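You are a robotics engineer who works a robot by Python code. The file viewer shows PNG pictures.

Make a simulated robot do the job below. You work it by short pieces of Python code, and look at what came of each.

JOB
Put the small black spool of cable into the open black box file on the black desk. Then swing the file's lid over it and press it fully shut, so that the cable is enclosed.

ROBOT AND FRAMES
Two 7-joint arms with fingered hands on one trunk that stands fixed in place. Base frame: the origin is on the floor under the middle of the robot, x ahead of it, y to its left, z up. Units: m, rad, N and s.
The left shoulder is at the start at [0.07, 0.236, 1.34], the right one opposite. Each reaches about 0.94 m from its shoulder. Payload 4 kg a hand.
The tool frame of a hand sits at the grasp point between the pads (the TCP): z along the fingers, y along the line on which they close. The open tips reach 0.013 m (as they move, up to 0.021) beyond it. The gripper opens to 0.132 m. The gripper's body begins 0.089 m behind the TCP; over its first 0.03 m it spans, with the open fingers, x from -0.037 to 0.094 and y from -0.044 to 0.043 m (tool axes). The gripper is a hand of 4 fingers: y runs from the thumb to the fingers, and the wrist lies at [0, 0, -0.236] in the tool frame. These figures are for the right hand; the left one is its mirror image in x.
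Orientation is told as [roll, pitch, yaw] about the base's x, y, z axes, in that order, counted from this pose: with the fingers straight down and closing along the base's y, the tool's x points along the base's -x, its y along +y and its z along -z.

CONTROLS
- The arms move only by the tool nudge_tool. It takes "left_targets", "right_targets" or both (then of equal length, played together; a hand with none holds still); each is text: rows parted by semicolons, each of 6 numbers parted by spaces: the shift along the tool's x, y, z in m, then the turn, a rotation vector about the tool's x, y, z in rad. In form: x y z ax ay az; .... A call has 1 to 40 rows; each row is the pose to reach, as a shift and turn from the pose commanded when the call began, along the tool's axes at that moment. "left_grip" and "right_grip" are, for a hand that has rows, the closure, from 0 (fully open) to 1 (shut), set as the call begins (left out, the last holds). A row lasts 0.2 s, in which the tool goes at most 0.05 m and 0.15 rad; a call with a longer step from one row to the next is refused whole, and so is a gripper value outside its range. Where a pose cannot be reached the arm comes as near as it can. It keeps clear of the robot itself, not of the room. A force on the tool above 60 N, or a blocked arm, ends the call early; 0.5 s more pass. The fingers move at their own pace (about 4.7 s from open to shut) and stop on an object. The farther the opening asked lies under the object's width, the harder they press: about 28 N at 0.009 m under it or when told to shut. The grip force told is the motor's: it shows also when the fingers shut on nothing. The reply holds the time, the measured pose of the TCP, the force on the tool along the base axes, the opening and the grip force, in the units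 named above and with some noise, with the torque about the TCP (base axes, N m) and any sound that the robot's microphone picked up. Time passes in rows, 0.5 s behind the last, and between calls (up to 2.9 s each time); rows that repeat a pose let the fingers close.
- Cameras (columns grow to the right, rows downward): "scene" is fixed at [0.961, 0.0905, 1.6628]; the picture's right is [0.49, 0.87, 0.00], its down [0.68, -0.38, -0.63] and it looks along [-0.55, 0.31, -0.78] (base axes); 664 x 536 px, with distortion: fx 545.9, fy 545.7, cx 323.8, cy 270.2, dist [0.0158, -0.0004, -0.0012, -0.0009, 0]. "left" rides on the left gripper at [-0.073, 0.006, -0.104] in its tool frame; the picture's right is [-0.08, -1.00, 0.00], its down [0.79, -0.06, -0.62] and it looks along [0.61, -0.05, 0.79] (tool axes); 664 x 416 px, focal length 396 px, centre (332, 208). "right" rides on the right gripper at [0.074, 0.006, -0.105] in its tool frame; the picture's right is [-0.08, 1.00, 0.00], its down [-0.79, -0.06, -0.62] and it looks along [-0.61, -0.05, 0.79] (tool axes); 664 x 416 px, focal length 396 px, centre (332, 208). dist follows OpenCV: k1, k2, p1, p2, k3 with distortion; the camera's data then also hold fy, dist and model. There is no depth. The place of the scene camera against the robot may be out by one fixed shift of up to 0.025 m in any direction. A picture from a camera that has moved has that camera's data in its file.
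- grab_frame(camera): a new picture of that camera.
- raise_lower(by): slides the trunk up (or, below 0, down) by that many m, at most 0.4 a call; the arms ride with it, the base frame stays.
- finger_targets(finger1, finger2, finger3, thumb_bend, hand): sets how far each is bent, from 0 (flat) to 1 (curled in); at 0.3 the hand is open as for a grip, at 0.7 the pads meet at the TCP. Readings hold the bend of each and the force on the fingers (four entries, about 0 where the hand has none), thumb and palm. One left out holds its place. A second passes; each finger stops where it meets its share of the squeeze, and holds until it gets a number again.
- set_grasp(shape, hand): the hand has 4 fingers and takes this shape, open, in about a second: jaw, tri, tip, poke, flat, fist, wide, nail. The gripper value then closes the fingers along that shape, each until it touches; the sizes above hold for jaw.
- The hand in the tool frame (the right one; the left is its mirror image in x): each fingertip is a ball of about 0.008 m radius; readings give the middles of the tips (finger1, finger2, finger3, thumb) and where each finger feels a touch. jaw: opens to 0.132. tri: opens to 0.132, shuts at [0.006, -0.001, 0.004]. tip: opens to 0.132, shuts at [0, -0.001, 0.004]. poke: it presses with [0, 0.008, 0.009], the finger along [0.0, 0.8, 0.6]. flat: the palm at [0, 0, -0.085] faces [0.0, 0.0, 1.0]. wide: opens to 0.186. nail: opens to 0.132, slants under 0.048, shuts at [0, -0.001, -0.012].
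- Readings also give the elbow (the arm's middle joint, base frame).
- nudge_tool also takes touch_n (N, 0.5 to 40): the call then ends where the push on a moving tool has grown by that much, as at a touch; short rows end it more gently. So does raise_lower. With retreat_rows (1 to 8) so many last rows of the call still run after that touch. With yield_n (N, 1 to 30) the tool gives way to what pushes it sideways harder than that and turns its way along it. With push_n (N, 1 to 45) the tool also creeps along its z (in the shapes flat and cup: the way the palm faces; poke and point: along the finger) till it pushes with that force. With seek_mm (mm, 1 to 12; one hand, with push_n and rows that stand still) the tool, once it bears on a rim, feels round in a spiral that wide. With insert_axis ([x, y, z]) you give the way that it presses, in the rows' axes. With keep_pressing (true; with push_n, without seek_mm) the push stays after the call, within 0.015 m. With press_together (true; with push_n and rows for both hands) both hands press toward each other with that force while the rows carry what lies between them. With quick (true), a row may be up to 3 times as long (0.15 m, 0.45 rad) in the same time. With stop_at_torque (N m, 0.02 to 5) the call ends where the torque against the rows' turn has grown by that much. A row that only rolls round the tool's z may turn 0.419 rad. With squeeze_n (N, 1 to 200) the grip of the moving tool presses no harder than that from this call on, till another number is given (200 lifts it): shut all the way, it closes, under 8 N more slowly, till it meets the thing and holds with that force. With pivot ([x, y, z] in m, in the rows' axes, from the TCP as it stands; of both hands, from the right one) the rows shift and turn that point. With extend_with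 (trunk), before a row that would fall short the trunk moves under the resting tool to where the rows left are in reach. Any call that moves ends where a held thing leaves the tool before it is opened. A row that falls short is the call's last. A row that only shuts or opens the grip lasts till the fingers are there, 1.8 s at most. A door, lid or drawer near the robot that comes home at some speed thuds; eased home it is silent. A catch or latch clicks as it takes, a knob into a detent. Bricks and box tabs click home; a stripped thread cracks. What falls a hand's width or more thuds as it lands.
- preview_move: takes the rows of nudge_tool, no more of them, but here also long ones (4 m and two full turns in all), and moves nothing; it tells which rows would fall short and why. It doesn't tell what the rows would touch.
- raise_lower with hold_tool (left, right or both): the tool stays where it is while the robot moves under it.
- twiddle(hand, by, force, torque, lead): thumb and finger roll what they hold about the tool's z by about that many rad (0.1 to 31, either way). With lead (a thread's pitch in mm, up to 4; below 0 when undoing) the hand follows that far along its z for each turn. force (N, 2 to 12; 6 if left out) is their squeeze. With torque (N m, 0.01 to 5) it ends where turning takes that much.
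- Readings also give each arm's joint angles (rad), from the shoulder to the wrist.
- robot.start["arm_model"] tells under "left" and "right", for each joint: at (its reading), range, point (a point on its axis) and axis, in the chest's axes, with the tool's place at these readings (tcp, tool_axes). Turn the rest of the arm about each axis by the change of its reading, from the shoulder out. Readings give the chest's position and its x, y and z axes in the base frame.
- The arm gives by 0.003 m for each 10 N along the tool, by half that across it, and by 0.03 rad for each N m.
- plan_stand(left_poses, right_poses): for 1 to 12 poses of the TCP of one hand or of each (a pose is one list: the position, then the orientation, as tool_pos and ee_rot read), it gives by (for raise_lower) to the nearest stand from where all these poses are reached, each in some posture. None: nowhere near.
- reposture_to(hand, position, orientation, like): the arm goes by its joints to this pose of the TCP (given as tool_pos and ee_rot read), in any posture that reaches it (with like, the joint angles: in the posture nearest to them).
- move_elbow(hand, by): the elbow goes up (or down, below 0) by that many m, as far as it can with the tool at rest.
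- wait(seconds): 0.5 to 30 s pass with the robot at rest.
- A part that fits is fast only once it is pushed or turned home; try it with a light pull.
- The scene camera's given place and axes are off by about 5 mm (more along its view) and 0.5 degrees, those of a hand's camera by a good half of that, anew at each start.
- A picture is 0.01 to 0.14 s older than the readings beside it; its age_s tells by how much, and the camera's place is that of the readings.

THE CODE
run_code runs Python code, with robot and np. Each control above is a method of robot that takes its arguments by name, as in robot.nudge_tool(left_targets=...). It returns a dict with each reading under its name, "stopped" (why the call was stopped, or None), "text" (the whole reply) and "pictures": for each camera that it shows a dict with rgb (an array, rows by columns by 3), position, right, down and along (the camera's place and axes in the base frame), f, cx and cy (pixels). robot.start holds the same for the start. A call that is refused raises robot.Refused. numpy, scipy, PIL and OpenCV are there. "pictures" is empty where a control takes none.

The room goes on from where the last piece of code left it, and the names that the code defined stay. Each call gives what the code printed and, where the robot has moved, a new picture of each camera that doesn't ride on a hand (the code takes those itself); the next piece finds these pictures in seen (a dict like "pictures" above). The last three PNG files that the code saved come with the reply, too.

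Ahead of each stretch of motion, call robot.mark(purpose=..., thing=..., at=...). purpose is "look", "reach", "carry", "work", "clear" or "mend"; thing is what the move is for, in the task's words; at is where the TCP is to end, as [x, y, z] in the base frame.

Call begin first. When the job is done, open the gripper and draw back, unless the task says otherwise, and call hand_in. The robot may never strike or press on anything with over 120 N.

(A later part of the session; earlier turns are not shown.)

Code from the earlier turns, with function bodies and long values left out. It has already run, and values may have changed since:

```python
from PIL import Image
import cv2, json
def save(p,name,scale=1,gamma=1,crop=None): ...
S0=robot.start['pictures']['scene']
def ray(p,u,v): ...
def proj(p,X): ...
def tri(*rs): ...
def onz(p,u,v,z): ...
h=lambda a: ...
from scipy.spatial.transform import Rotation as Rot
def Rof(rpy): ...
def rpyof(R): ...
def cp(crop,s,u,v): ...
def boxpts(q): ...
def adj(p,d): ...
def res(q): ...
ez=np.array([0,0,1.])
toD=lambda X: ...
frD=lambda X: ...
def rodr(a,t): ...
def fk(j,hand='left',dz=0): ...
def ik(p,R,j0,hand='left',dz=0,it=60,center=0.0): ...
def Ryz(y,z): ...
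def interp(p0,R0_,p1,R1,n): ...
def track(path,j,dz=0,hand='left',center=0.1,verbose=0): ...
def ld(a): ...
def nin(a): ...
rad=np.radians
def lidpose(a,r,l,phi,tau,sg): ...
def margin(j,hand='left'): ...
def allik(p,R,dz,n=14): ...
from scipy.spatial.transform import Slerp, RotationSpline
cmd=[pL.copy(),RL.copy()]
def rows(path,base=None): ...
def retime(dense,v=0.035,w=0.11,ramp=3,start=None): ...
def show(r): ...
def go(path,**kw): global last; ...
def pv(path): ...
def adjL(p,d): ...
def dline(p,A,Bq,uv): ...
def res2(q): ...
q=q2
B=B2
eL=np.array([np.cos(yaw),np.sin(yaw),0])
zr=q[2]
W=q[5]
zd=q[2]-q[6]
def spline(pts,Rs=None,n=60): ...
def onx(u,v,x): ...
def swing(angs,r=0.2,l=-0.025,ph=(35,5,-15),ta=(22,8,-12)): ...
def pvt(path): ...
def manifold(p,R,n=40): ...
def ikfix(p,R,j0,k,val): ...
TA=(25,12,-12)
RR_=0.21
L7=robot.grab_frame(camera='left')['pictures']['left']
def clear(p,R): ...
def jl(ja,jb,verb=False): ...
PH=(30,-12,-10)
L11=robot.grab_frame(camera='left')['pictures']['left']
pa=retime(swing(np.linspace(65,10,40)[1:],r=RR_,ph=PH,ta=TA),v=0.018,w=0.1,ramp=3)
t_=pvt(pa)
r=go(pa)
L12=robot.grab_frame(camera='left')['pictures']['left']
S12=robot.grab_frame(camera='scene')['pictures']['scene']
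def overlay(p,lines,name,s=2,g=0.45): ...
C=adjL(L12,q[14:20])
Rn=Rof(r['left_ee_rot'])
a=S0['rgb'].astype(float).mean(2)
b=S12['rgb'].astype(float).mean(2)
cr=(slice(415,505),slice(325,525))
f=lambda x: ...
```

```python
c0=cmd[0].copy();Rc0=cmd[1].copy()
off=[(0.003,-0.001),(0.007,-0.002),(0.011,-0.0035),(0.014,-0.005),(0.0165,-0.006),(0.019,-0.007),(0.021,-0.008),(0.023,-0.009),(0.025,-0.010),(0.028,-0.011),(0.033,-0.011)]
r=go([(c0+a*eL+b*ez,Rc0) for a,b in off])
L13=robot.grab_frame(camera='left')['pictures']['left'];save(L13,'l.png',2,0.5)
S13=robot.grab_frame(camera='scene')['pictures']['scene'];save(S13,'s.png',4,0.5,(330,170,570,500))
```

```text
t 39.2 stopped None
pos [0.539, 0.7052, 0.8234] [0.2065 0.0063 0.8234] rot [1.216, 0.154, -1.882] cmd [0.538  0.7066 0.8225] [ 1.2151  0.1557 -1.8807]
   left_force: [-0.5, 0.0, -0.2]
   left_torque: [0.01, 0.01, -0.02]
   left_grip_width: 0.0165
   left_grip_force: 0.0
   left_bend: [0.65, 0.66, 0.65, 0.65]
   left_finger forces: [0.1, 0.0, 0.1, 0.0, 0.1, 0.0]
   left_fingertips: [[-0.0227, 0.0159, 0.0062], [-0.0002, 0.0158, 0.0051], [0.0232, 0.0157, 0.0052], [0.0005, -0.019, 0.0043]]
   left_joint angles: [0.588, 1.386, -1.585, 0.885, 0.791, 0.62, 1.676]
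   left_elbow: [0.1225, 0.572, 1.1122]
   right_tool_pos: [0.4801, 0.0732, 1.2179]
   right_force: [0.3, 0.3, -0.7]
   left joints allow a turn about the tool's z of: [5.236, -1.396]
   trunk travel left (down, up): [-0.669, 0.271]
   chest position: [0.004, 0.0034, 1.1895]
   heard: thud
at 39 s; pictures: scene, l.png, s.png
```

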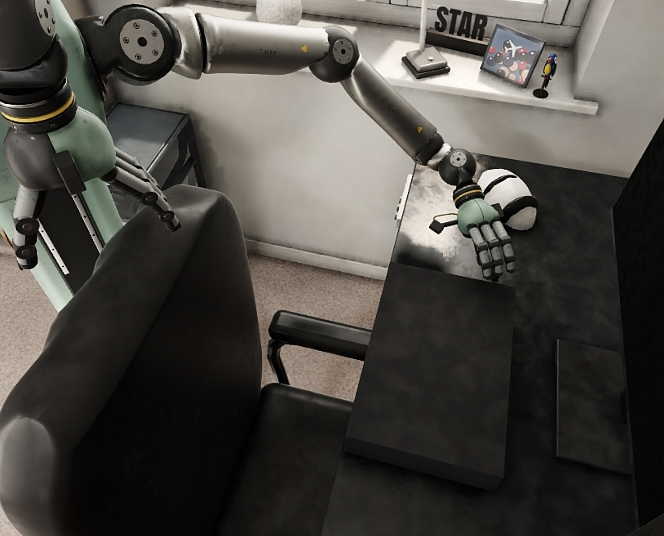

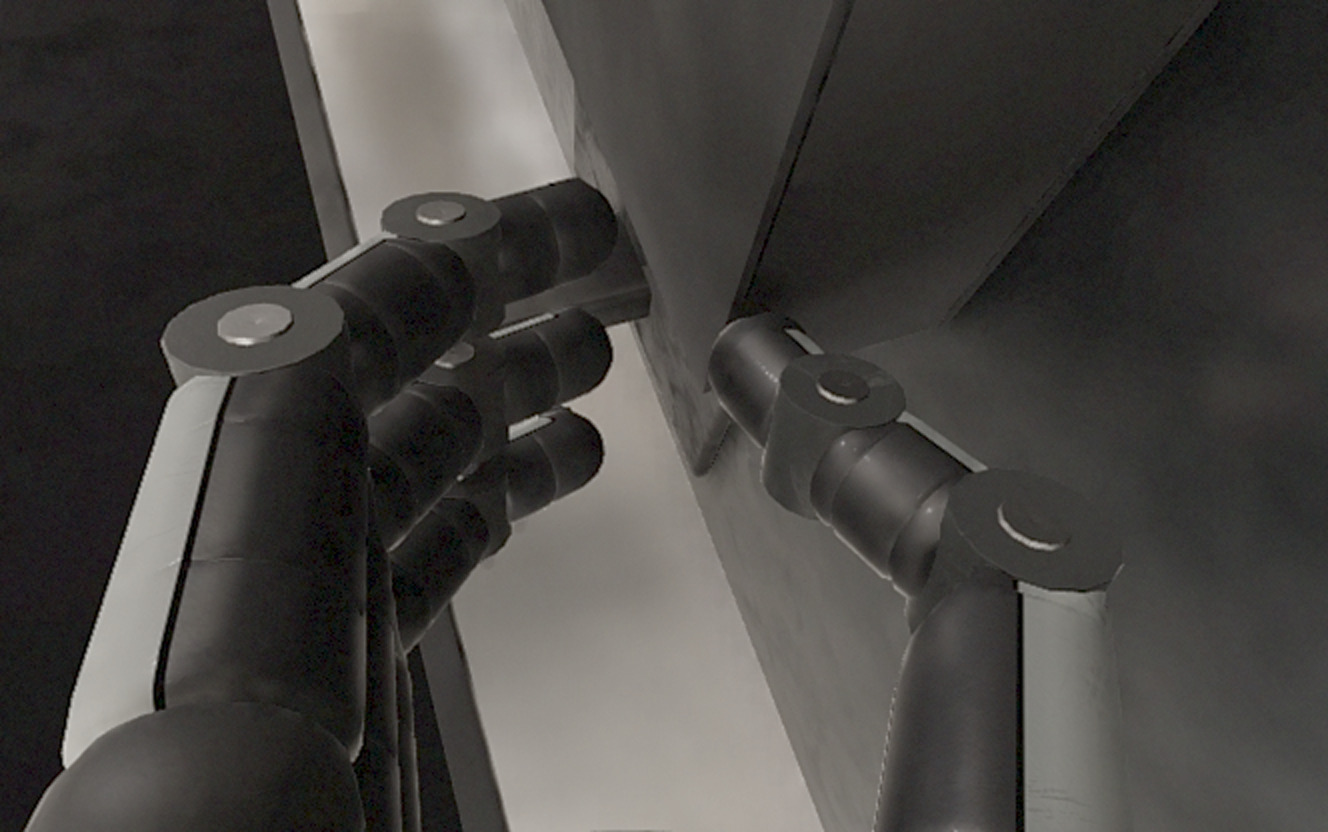

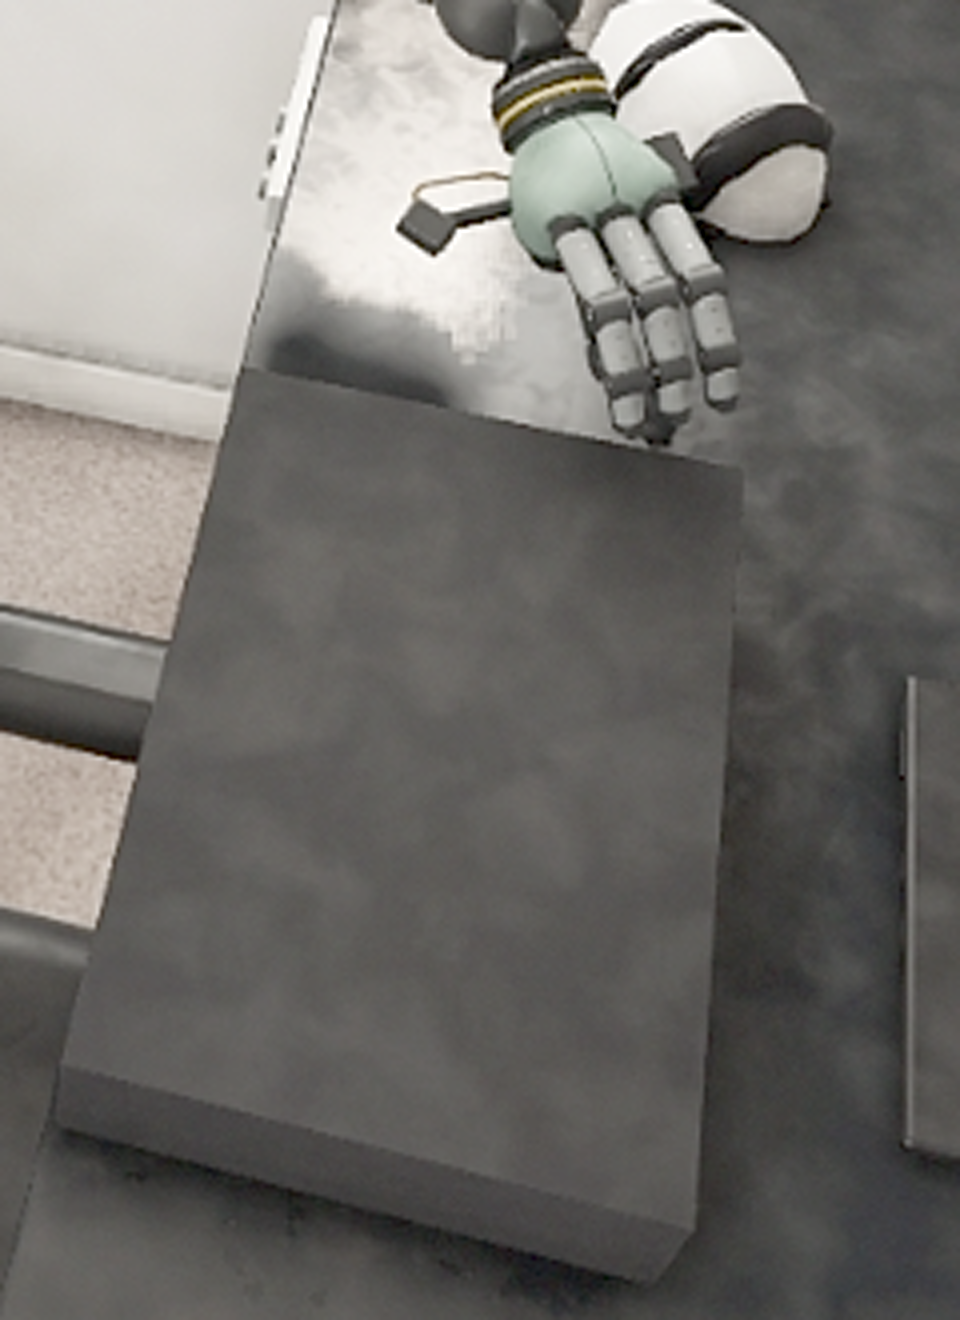

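```python
_,Rp=lidpose(0,0.2,0,50,60,-1)
ptop=frD([0.222,-0.16,0.828])
Rq=Slerp([0,1],Rot.from_matrix([cmd[1],Rp]))
pa=retime(spline([cmd[0],frD([0.206,0.0,0.852]),frD([0.21,-0.06,0.872]),frD([0.219,-0.135,0.858]),ptop],[Rq(x).as_matrix() for x in(0,0.12,0.45,0.85,1)]),v=0.03,w=0.11,ramp=2)
dn=[(ptop-d*ez,Rp) for d in(0.005,0.009,0.012,0.0145,0.017,0.019,0.021,0.023,0.025)]
t_=pvt(pa+dn);print(len(pa),t_);assert t_.startswith('every')
robot.mark(purpose='reach',thing="box file's lid",at=[float(x) for x in ptop])
r=go(pa,left_grip=1.0)
assert not r['stopped']
robot.mark(purpose='work',thing="box file's lid",at=[float(x) for x in ptop-0.017*ez])
r=go(dn,touch_n=10)
L14=robot.grab_frame(camera='left')['pictures']['left'];save(L14,'l.png',2,0.5)
S14=robot.grab_frame(camera='scene')['pictures']['scene'];save(S14,'s.png',4,0.5,(330,170,570,500))
print(toD(np.array(r['left_tool_pos'])+np.array(r['left_fingertips'])@Rof(r['left_ee_rot']).T))
```

```text
9 every row is in reach
t 41.5 stopped None
pos [0.6698, 0.599, 0.8263] [ 0.2236 -0.1613  0.8263] rot [0.525, 0.0, -1.478] cmd [0.6677 0.5988 0.828 ] [ 0.5236  0.     -1.4816]
   left_force: [0.6, 0.2, -0.5]
   left_torque: [0.04, -0.01, -0.03]
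   left_grip_width: 0.0
   left_grip_force: 2.9
   left_bend: [0.72, 0.7, 0.72, 0.71]
   left_finger forces: [0.1, 0.1, 0.0, 0.0, 0.0, 0.1]
   left_fingertips: [[-0.0224, 0.002, 0.0041], [0.0001, 0.0069, 0.0057], [0.0229, 0.0036, 0.0052], [0.0007, -0.0081, 0.003]]
   left_joint angles: [1.246, 1.148, -1.358, 1.096, -0.908, -0.08, 1.548]
   left_elbow: [0.235, 0.5362, 1.1451]
   right_tool_pos: [0.4814, 0.0735, 1.2178]
   right_force: [-0.6, -0.4, -0.7]
   left joints allow a turn about the tool's z of: [4.887, -1.571]
   trunk travel left (down, up): [-0.669, 0.271]
   chest position: [0.0038, 0.002, 1.1904]
t 43.5 stopped stopped in row 7 (left hand): the force on the tool changed by as much as was asked; the commanded pose now lies on the row's line, as far along as the tool got
pos [0.6687, 0.5983, 0.8157] [ 0.2223 -0.1611  0.8157] rot [0.525, 0.002, -1.478] cmd [0.6687 0.5983 0.8157] [ 0.525  0.002 -1.478]
   left_force: [-1.0, 0.4, 3.1]
   left_torque: [0.02, -0.01, 0.0]
   left_grip_width: 0.0
   left_grip_force: 8.2
   left_bend: [0.73, 0.69, 0.72, 0.73]
   left_finger forces: [0.1, 0.0, 0.1, 0.1, 0.0, 0.1]
   left_fingertips: [[-0.0229, 0.0003, 0.0028], [-0.0001, 0.0092, 0.0072], [0.0235, 0.0023, 0.0034], [-0.0004, -0.0046, 0.0008]]
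   left_joint angles: [1.22, 1.143, -1.354, 1.087, -0.881, -0.077, 1.543]
   left_elbow: [0.234, 0.5392, 1.139]
   right_tool_pos: [0.4802, 0.0718, 1.2179]
   right_force: [0.7, -0.5, -0.3]
   left joints allow a turn about the tool's z of: [4.887, -6.109]
   trunk travel left (down, up): [-0.67, 0.27]
   chest position: [0.0057, 0.0023, 1.1899]
   stopped in row 7 (left hand): the force on the tool changed by as much as was asked; the commanded pose now lies on the row's line, as far along as the tool got
[[ 0.2089 -0.1797  0.8134]
 [ 0.2311 -0.1685  0.8141]
 [ 0.2402 -0.1454  0.814 ]
 [ 0.2193 -0.1591  0.8127]]
at 43 s; pictures: scene, l.png, s.png
```

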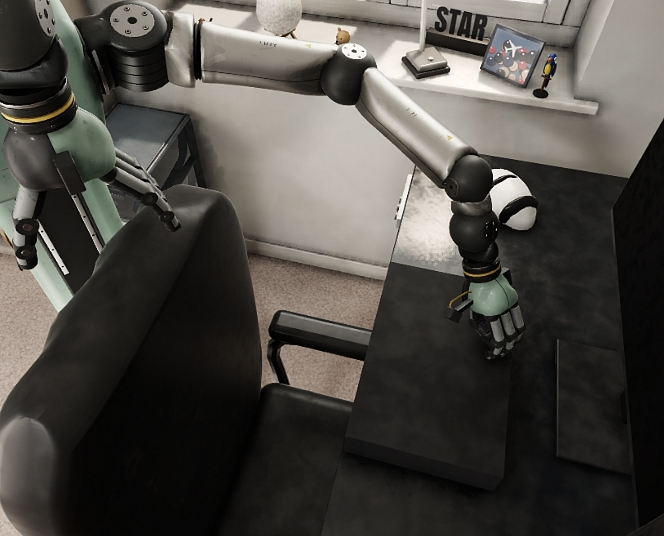

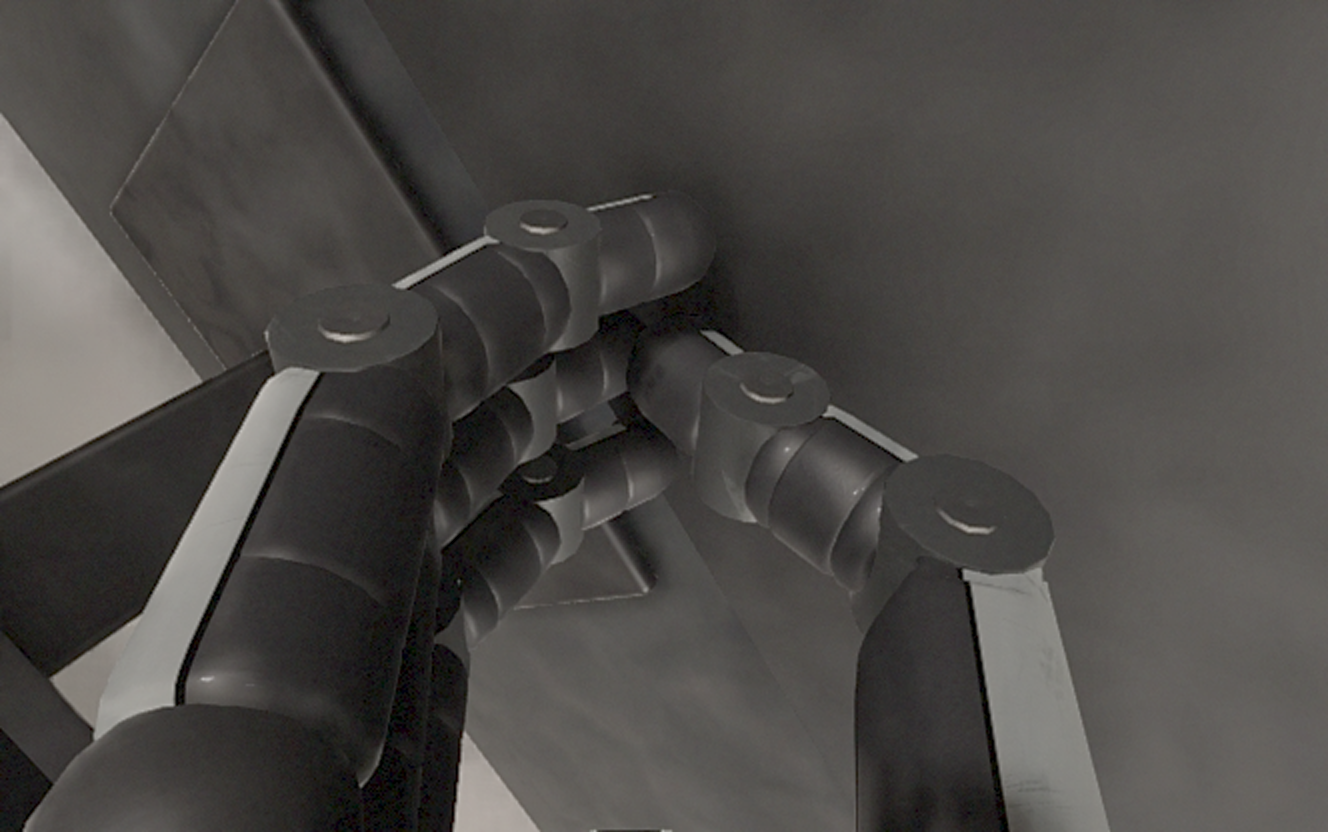

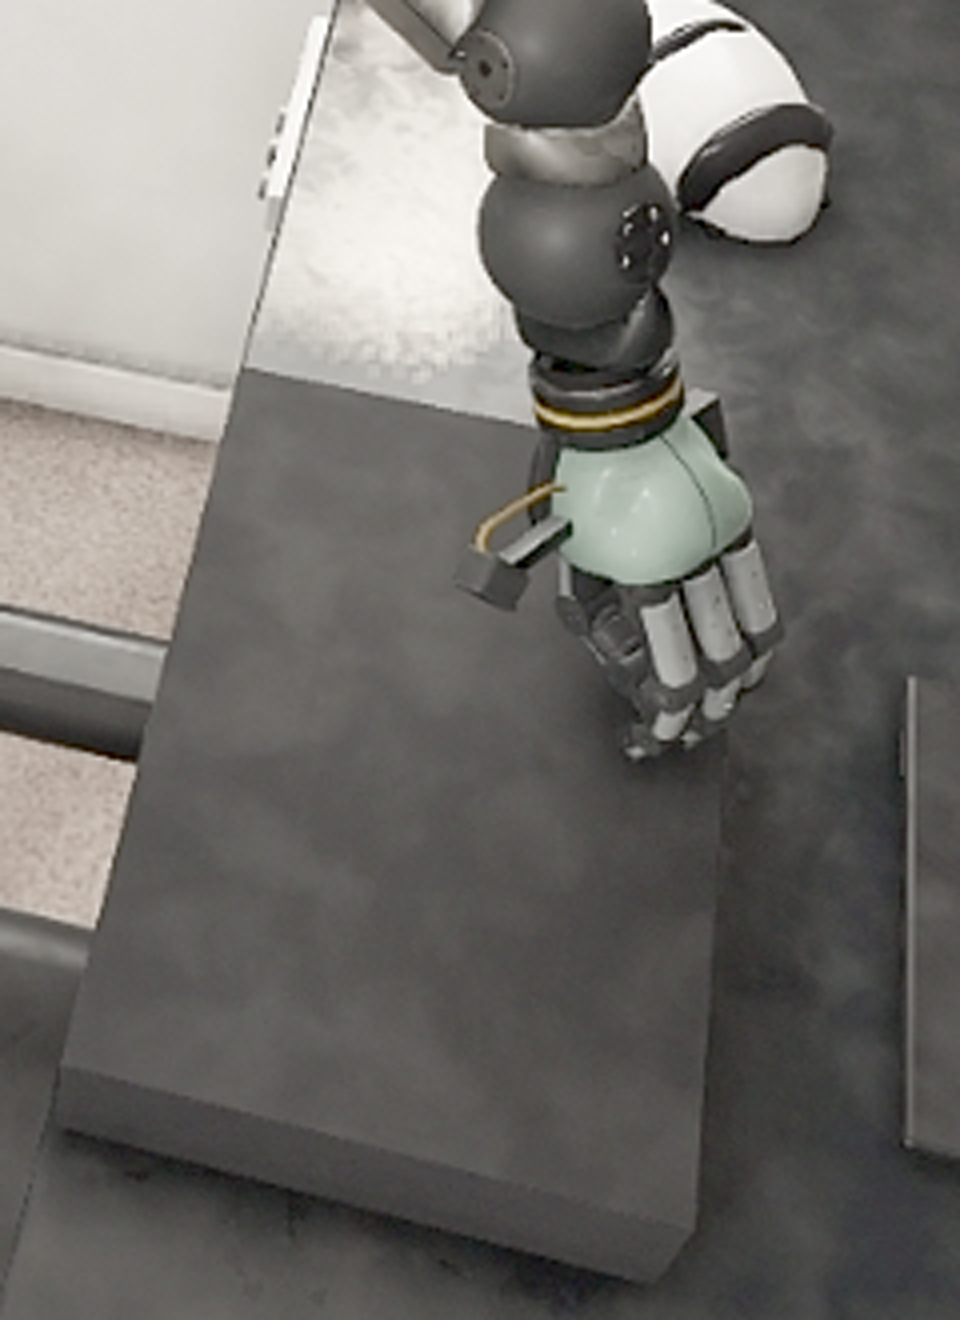

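```python
g=L13['rgb'].astype(float).mean(2)[0:230,310:500]
Image.fromarray(cv2.resize(np.clip(g*6,0,255).astype(np.uint8),None,fx=5,fy=5,interpolation=cv2.INTER_CUBIC)).save('a.png')
b=np.mean([robot.grab_frame(camera='scene')['pictures']['scene']['rgb'].astype(float).mean(2) for _ in range(3)],0)
Image.fromarray(np.vstack([f(S0['rgb'].astype(float).mean(2)),f(b)])).save('b.png')
```

```text
at 43 s; pictures: a.png, b.png
```

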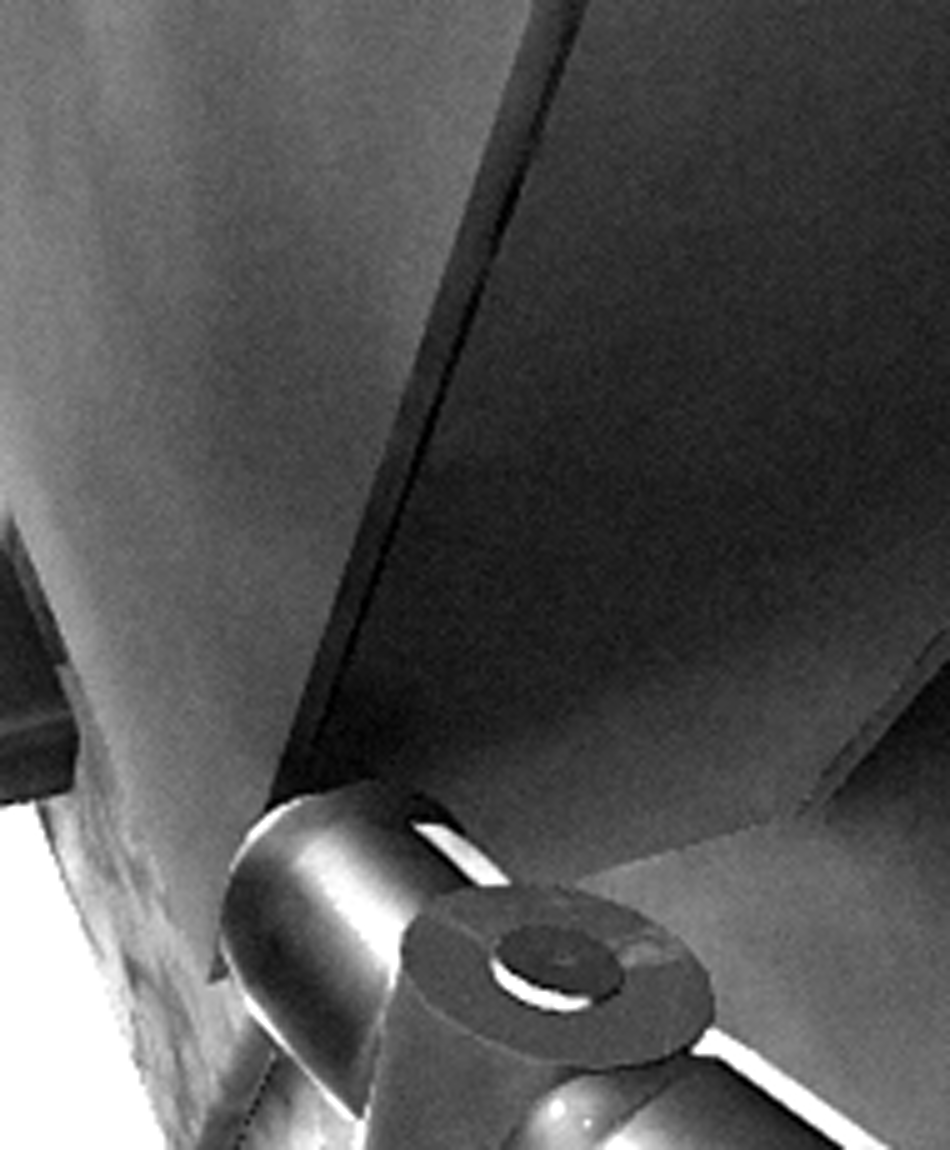

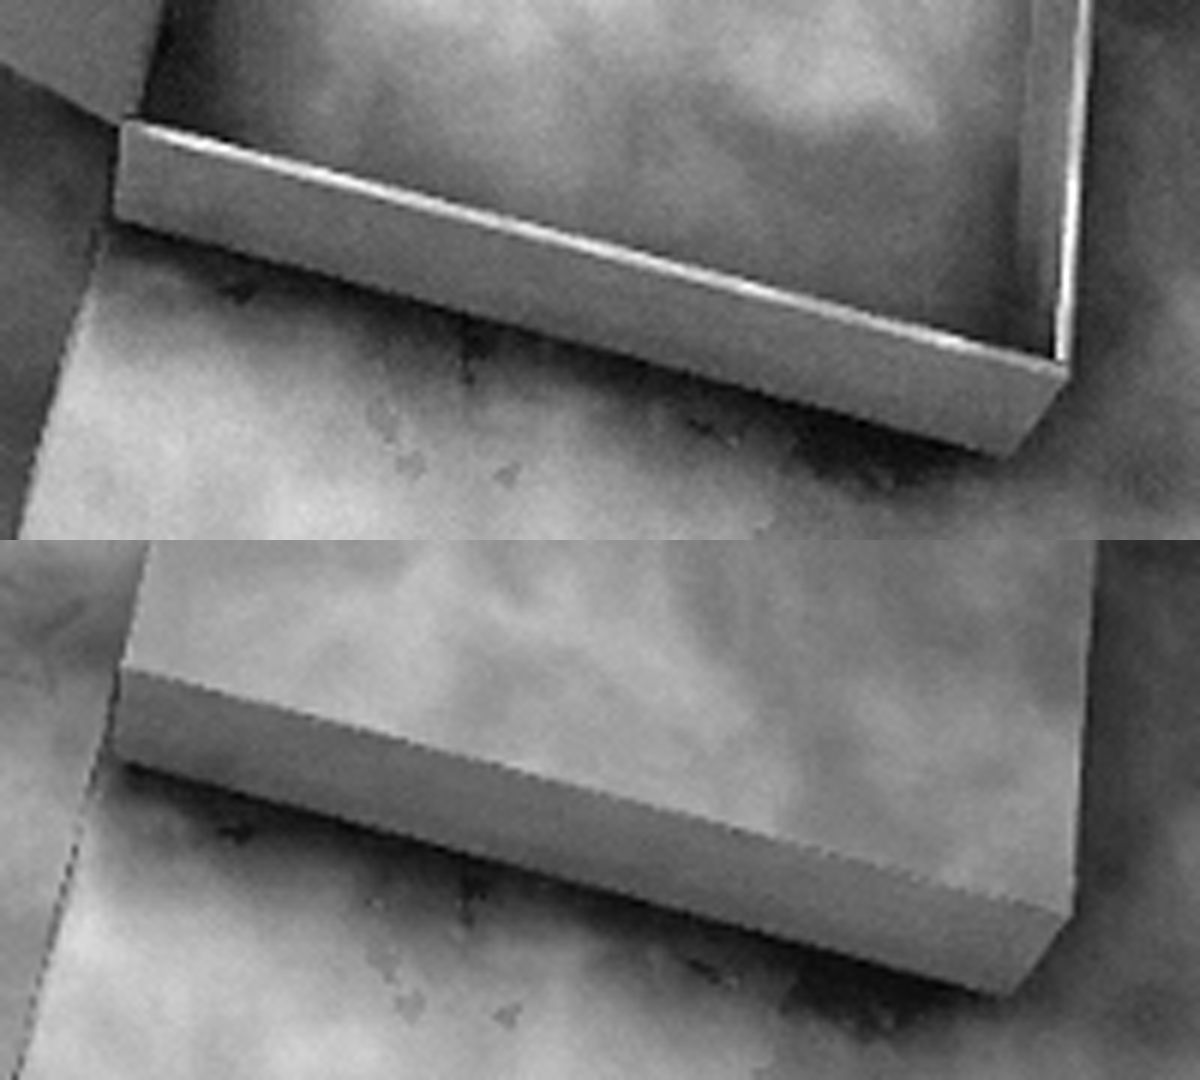

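```python
pe=frD([0.11,-0.06,0.99])
pa=retime(spline([cmd[0],frD([0.212,-0.152,0.87]),pe]),v=0.025,ramp=2)
t_=pvt(pa);print(len(pa),t_);assert t_.startswith('every')
robot.mark(purpose='clear',thing="box file's lid",at=[float(x) for x in pe])
r=go(pa,left_grip=0.0)
L15=robot.grab_frame(camera='left')['pictures']['left'];save(L15,'l.png',2,0.5)
S15=robot.grab_frame(camera='scene')['pictures']['scene'];save(S15,'s.png',2,0.5)
Image.fromarray(np.vstack([f(b),f(S15['rgb'].astype(float).mean(2))])).save('b.png')
```

```text
11 every row is in reach
t 46.1 stopped None
pos [0.5175, 0.5902, 0.9886] [ 0.1098 -0.0597  0.9886] rot [0.525, 0.002, -1.478] cmd [0.5178 0.5901 0.99  ] [ 0.525  0.002 -1.478]
   left_force: [0.3, 0.0, -0.1]
   left_torque: [-0.02, 0.04, 0.0]
   left_grip_width: 0.1315
   left_grip_force: 0.1
   left_bend: [0.3, 0.3, 0.3, 0.28]
   left_finger forces: [0.0, 0.0, 0.1, 0.0, 0.0, 0.0]
   left_fingertips: [[-0.0235, 0.0746, 0.0049], [0.0002, 0.0741, 0.0044], [0.0225, 0.075, 0.0057], [0.0, -0.0761, 0.0043]]
   left_joint angles: [1.374, 1.623, -1.148, 1.756, -1.278, -0.07, 1.785]
   left_elbow: [0.0803, 0.5857, 1.2017]
   right_tool_pos: [0.4805, 0.072, 1.2179]
   right_force: [0.1, 0.5, 0.0]
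   left joints allow a turn about the tool's z of: [4.712, -1.222]
   trunk travel left (down, up): [-0.67, 0.27]
   chest position: [0.0054, 0.0028, 1.19]
at 46 s; pictures: scene, l.png, s.png, b.png
```

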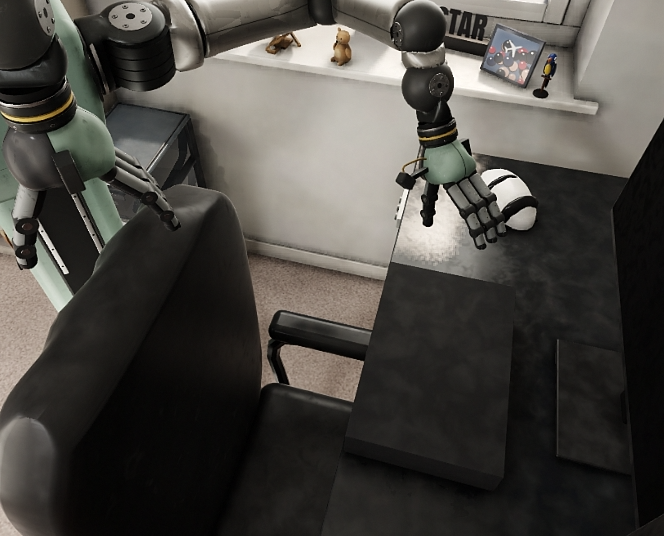

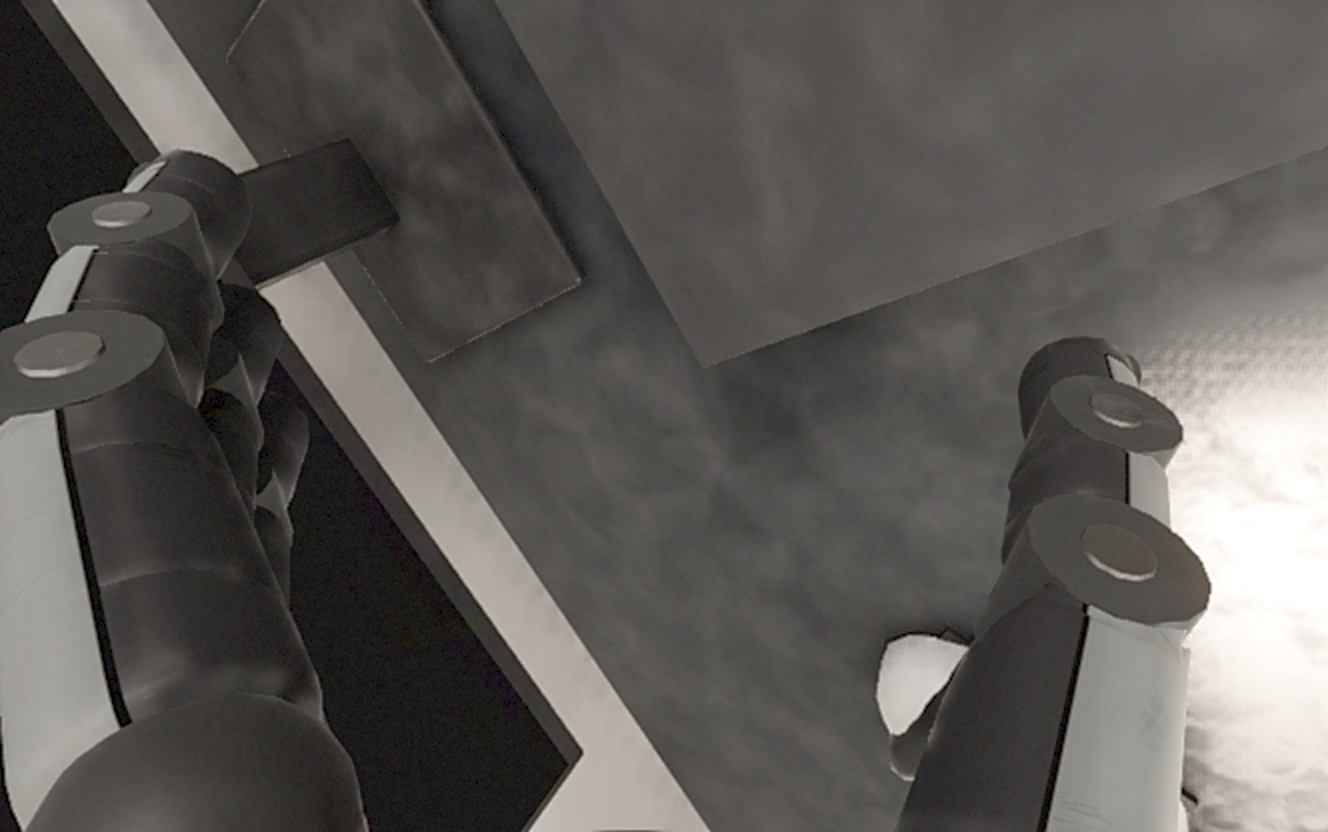

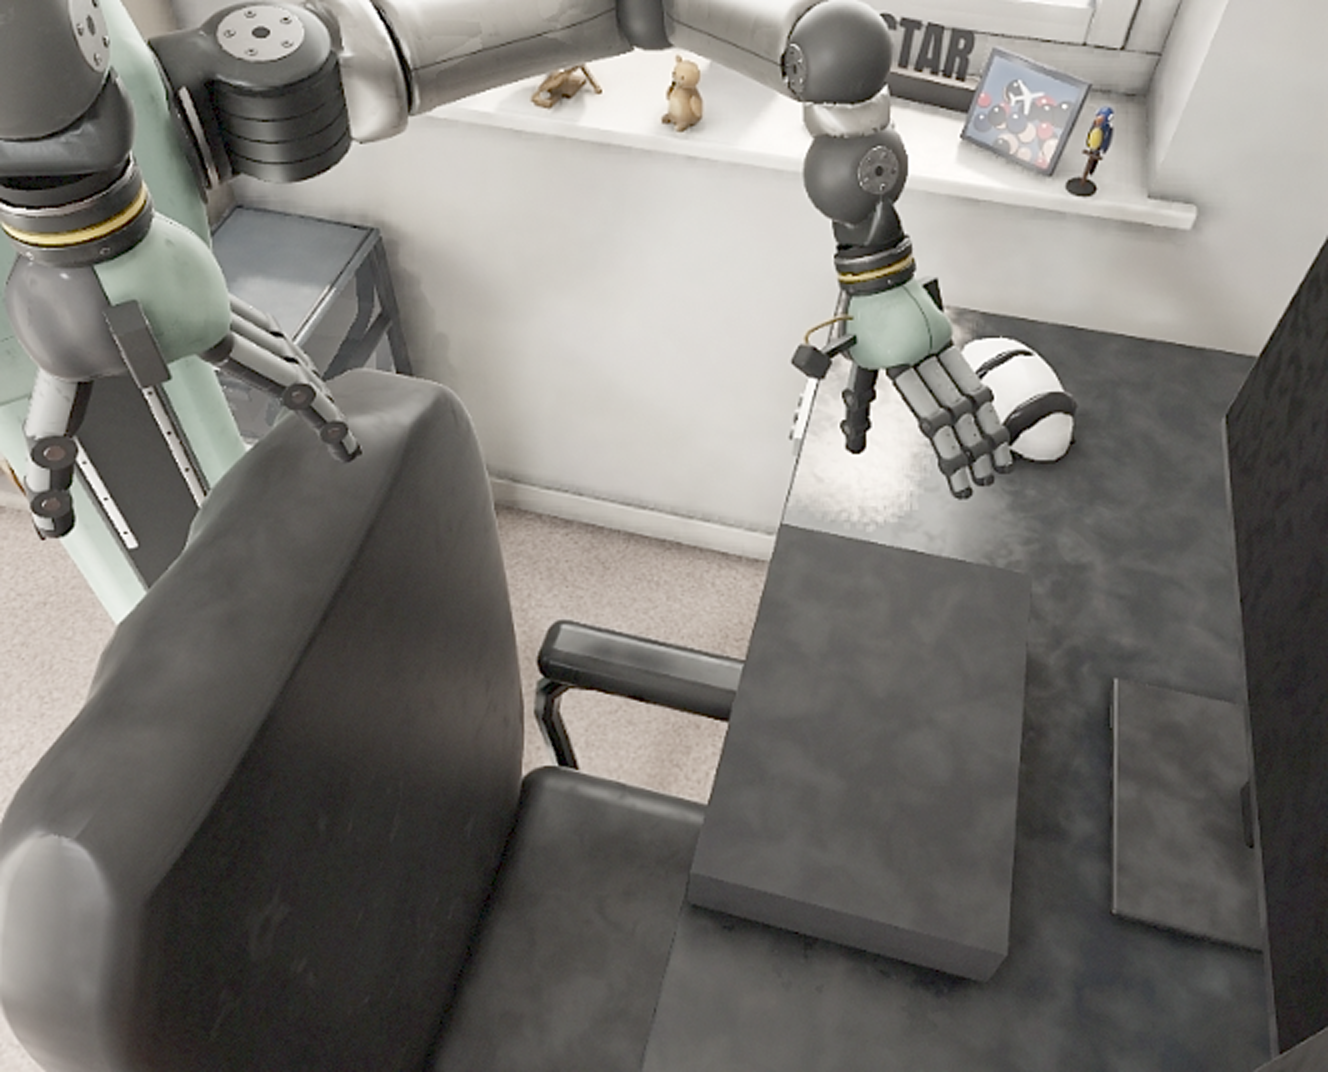

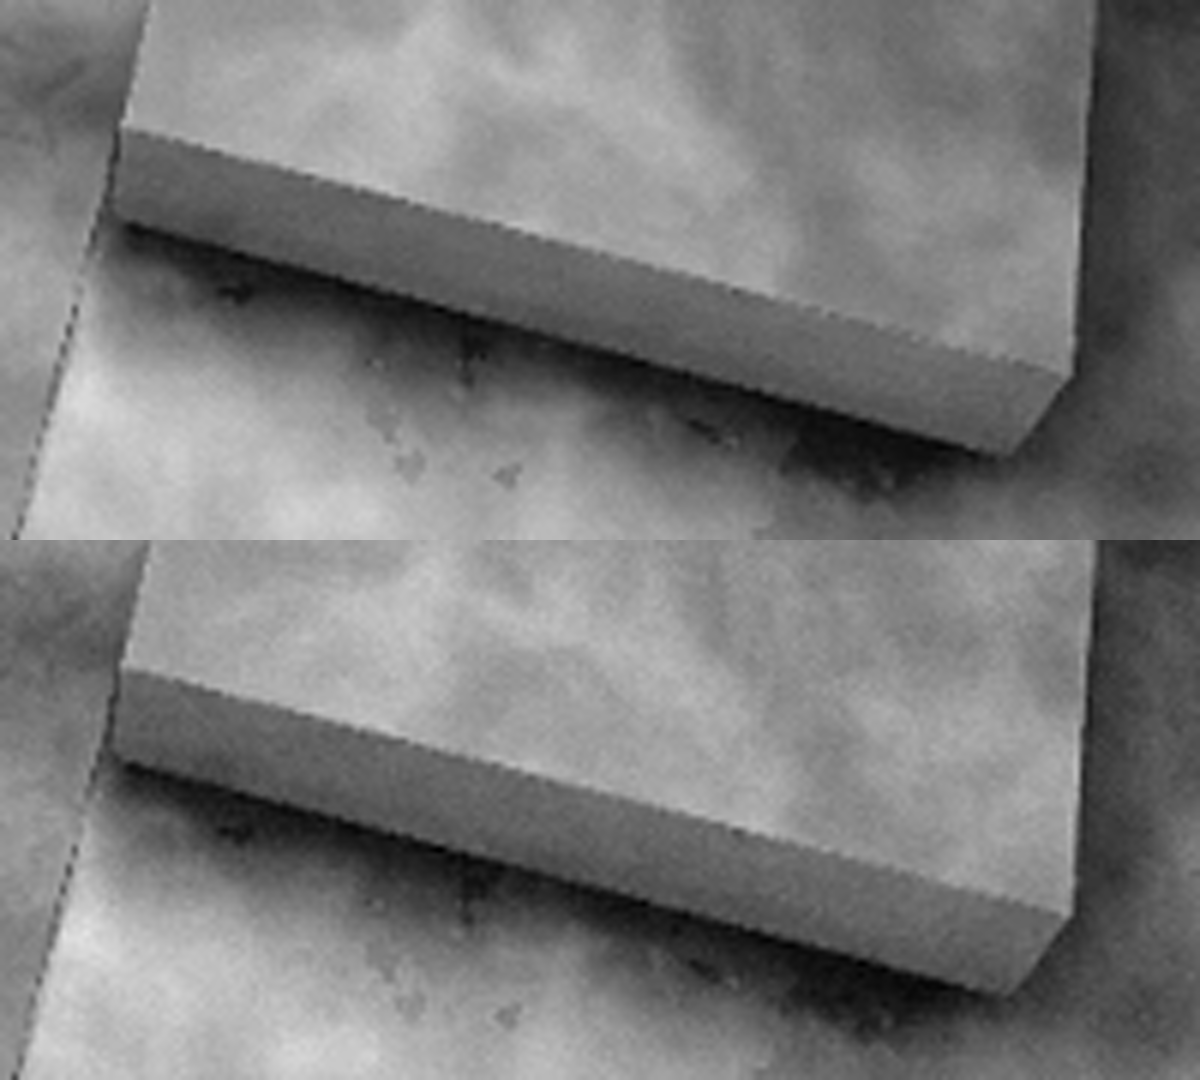

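Request:
hand_in()

```text
Handed in.
```

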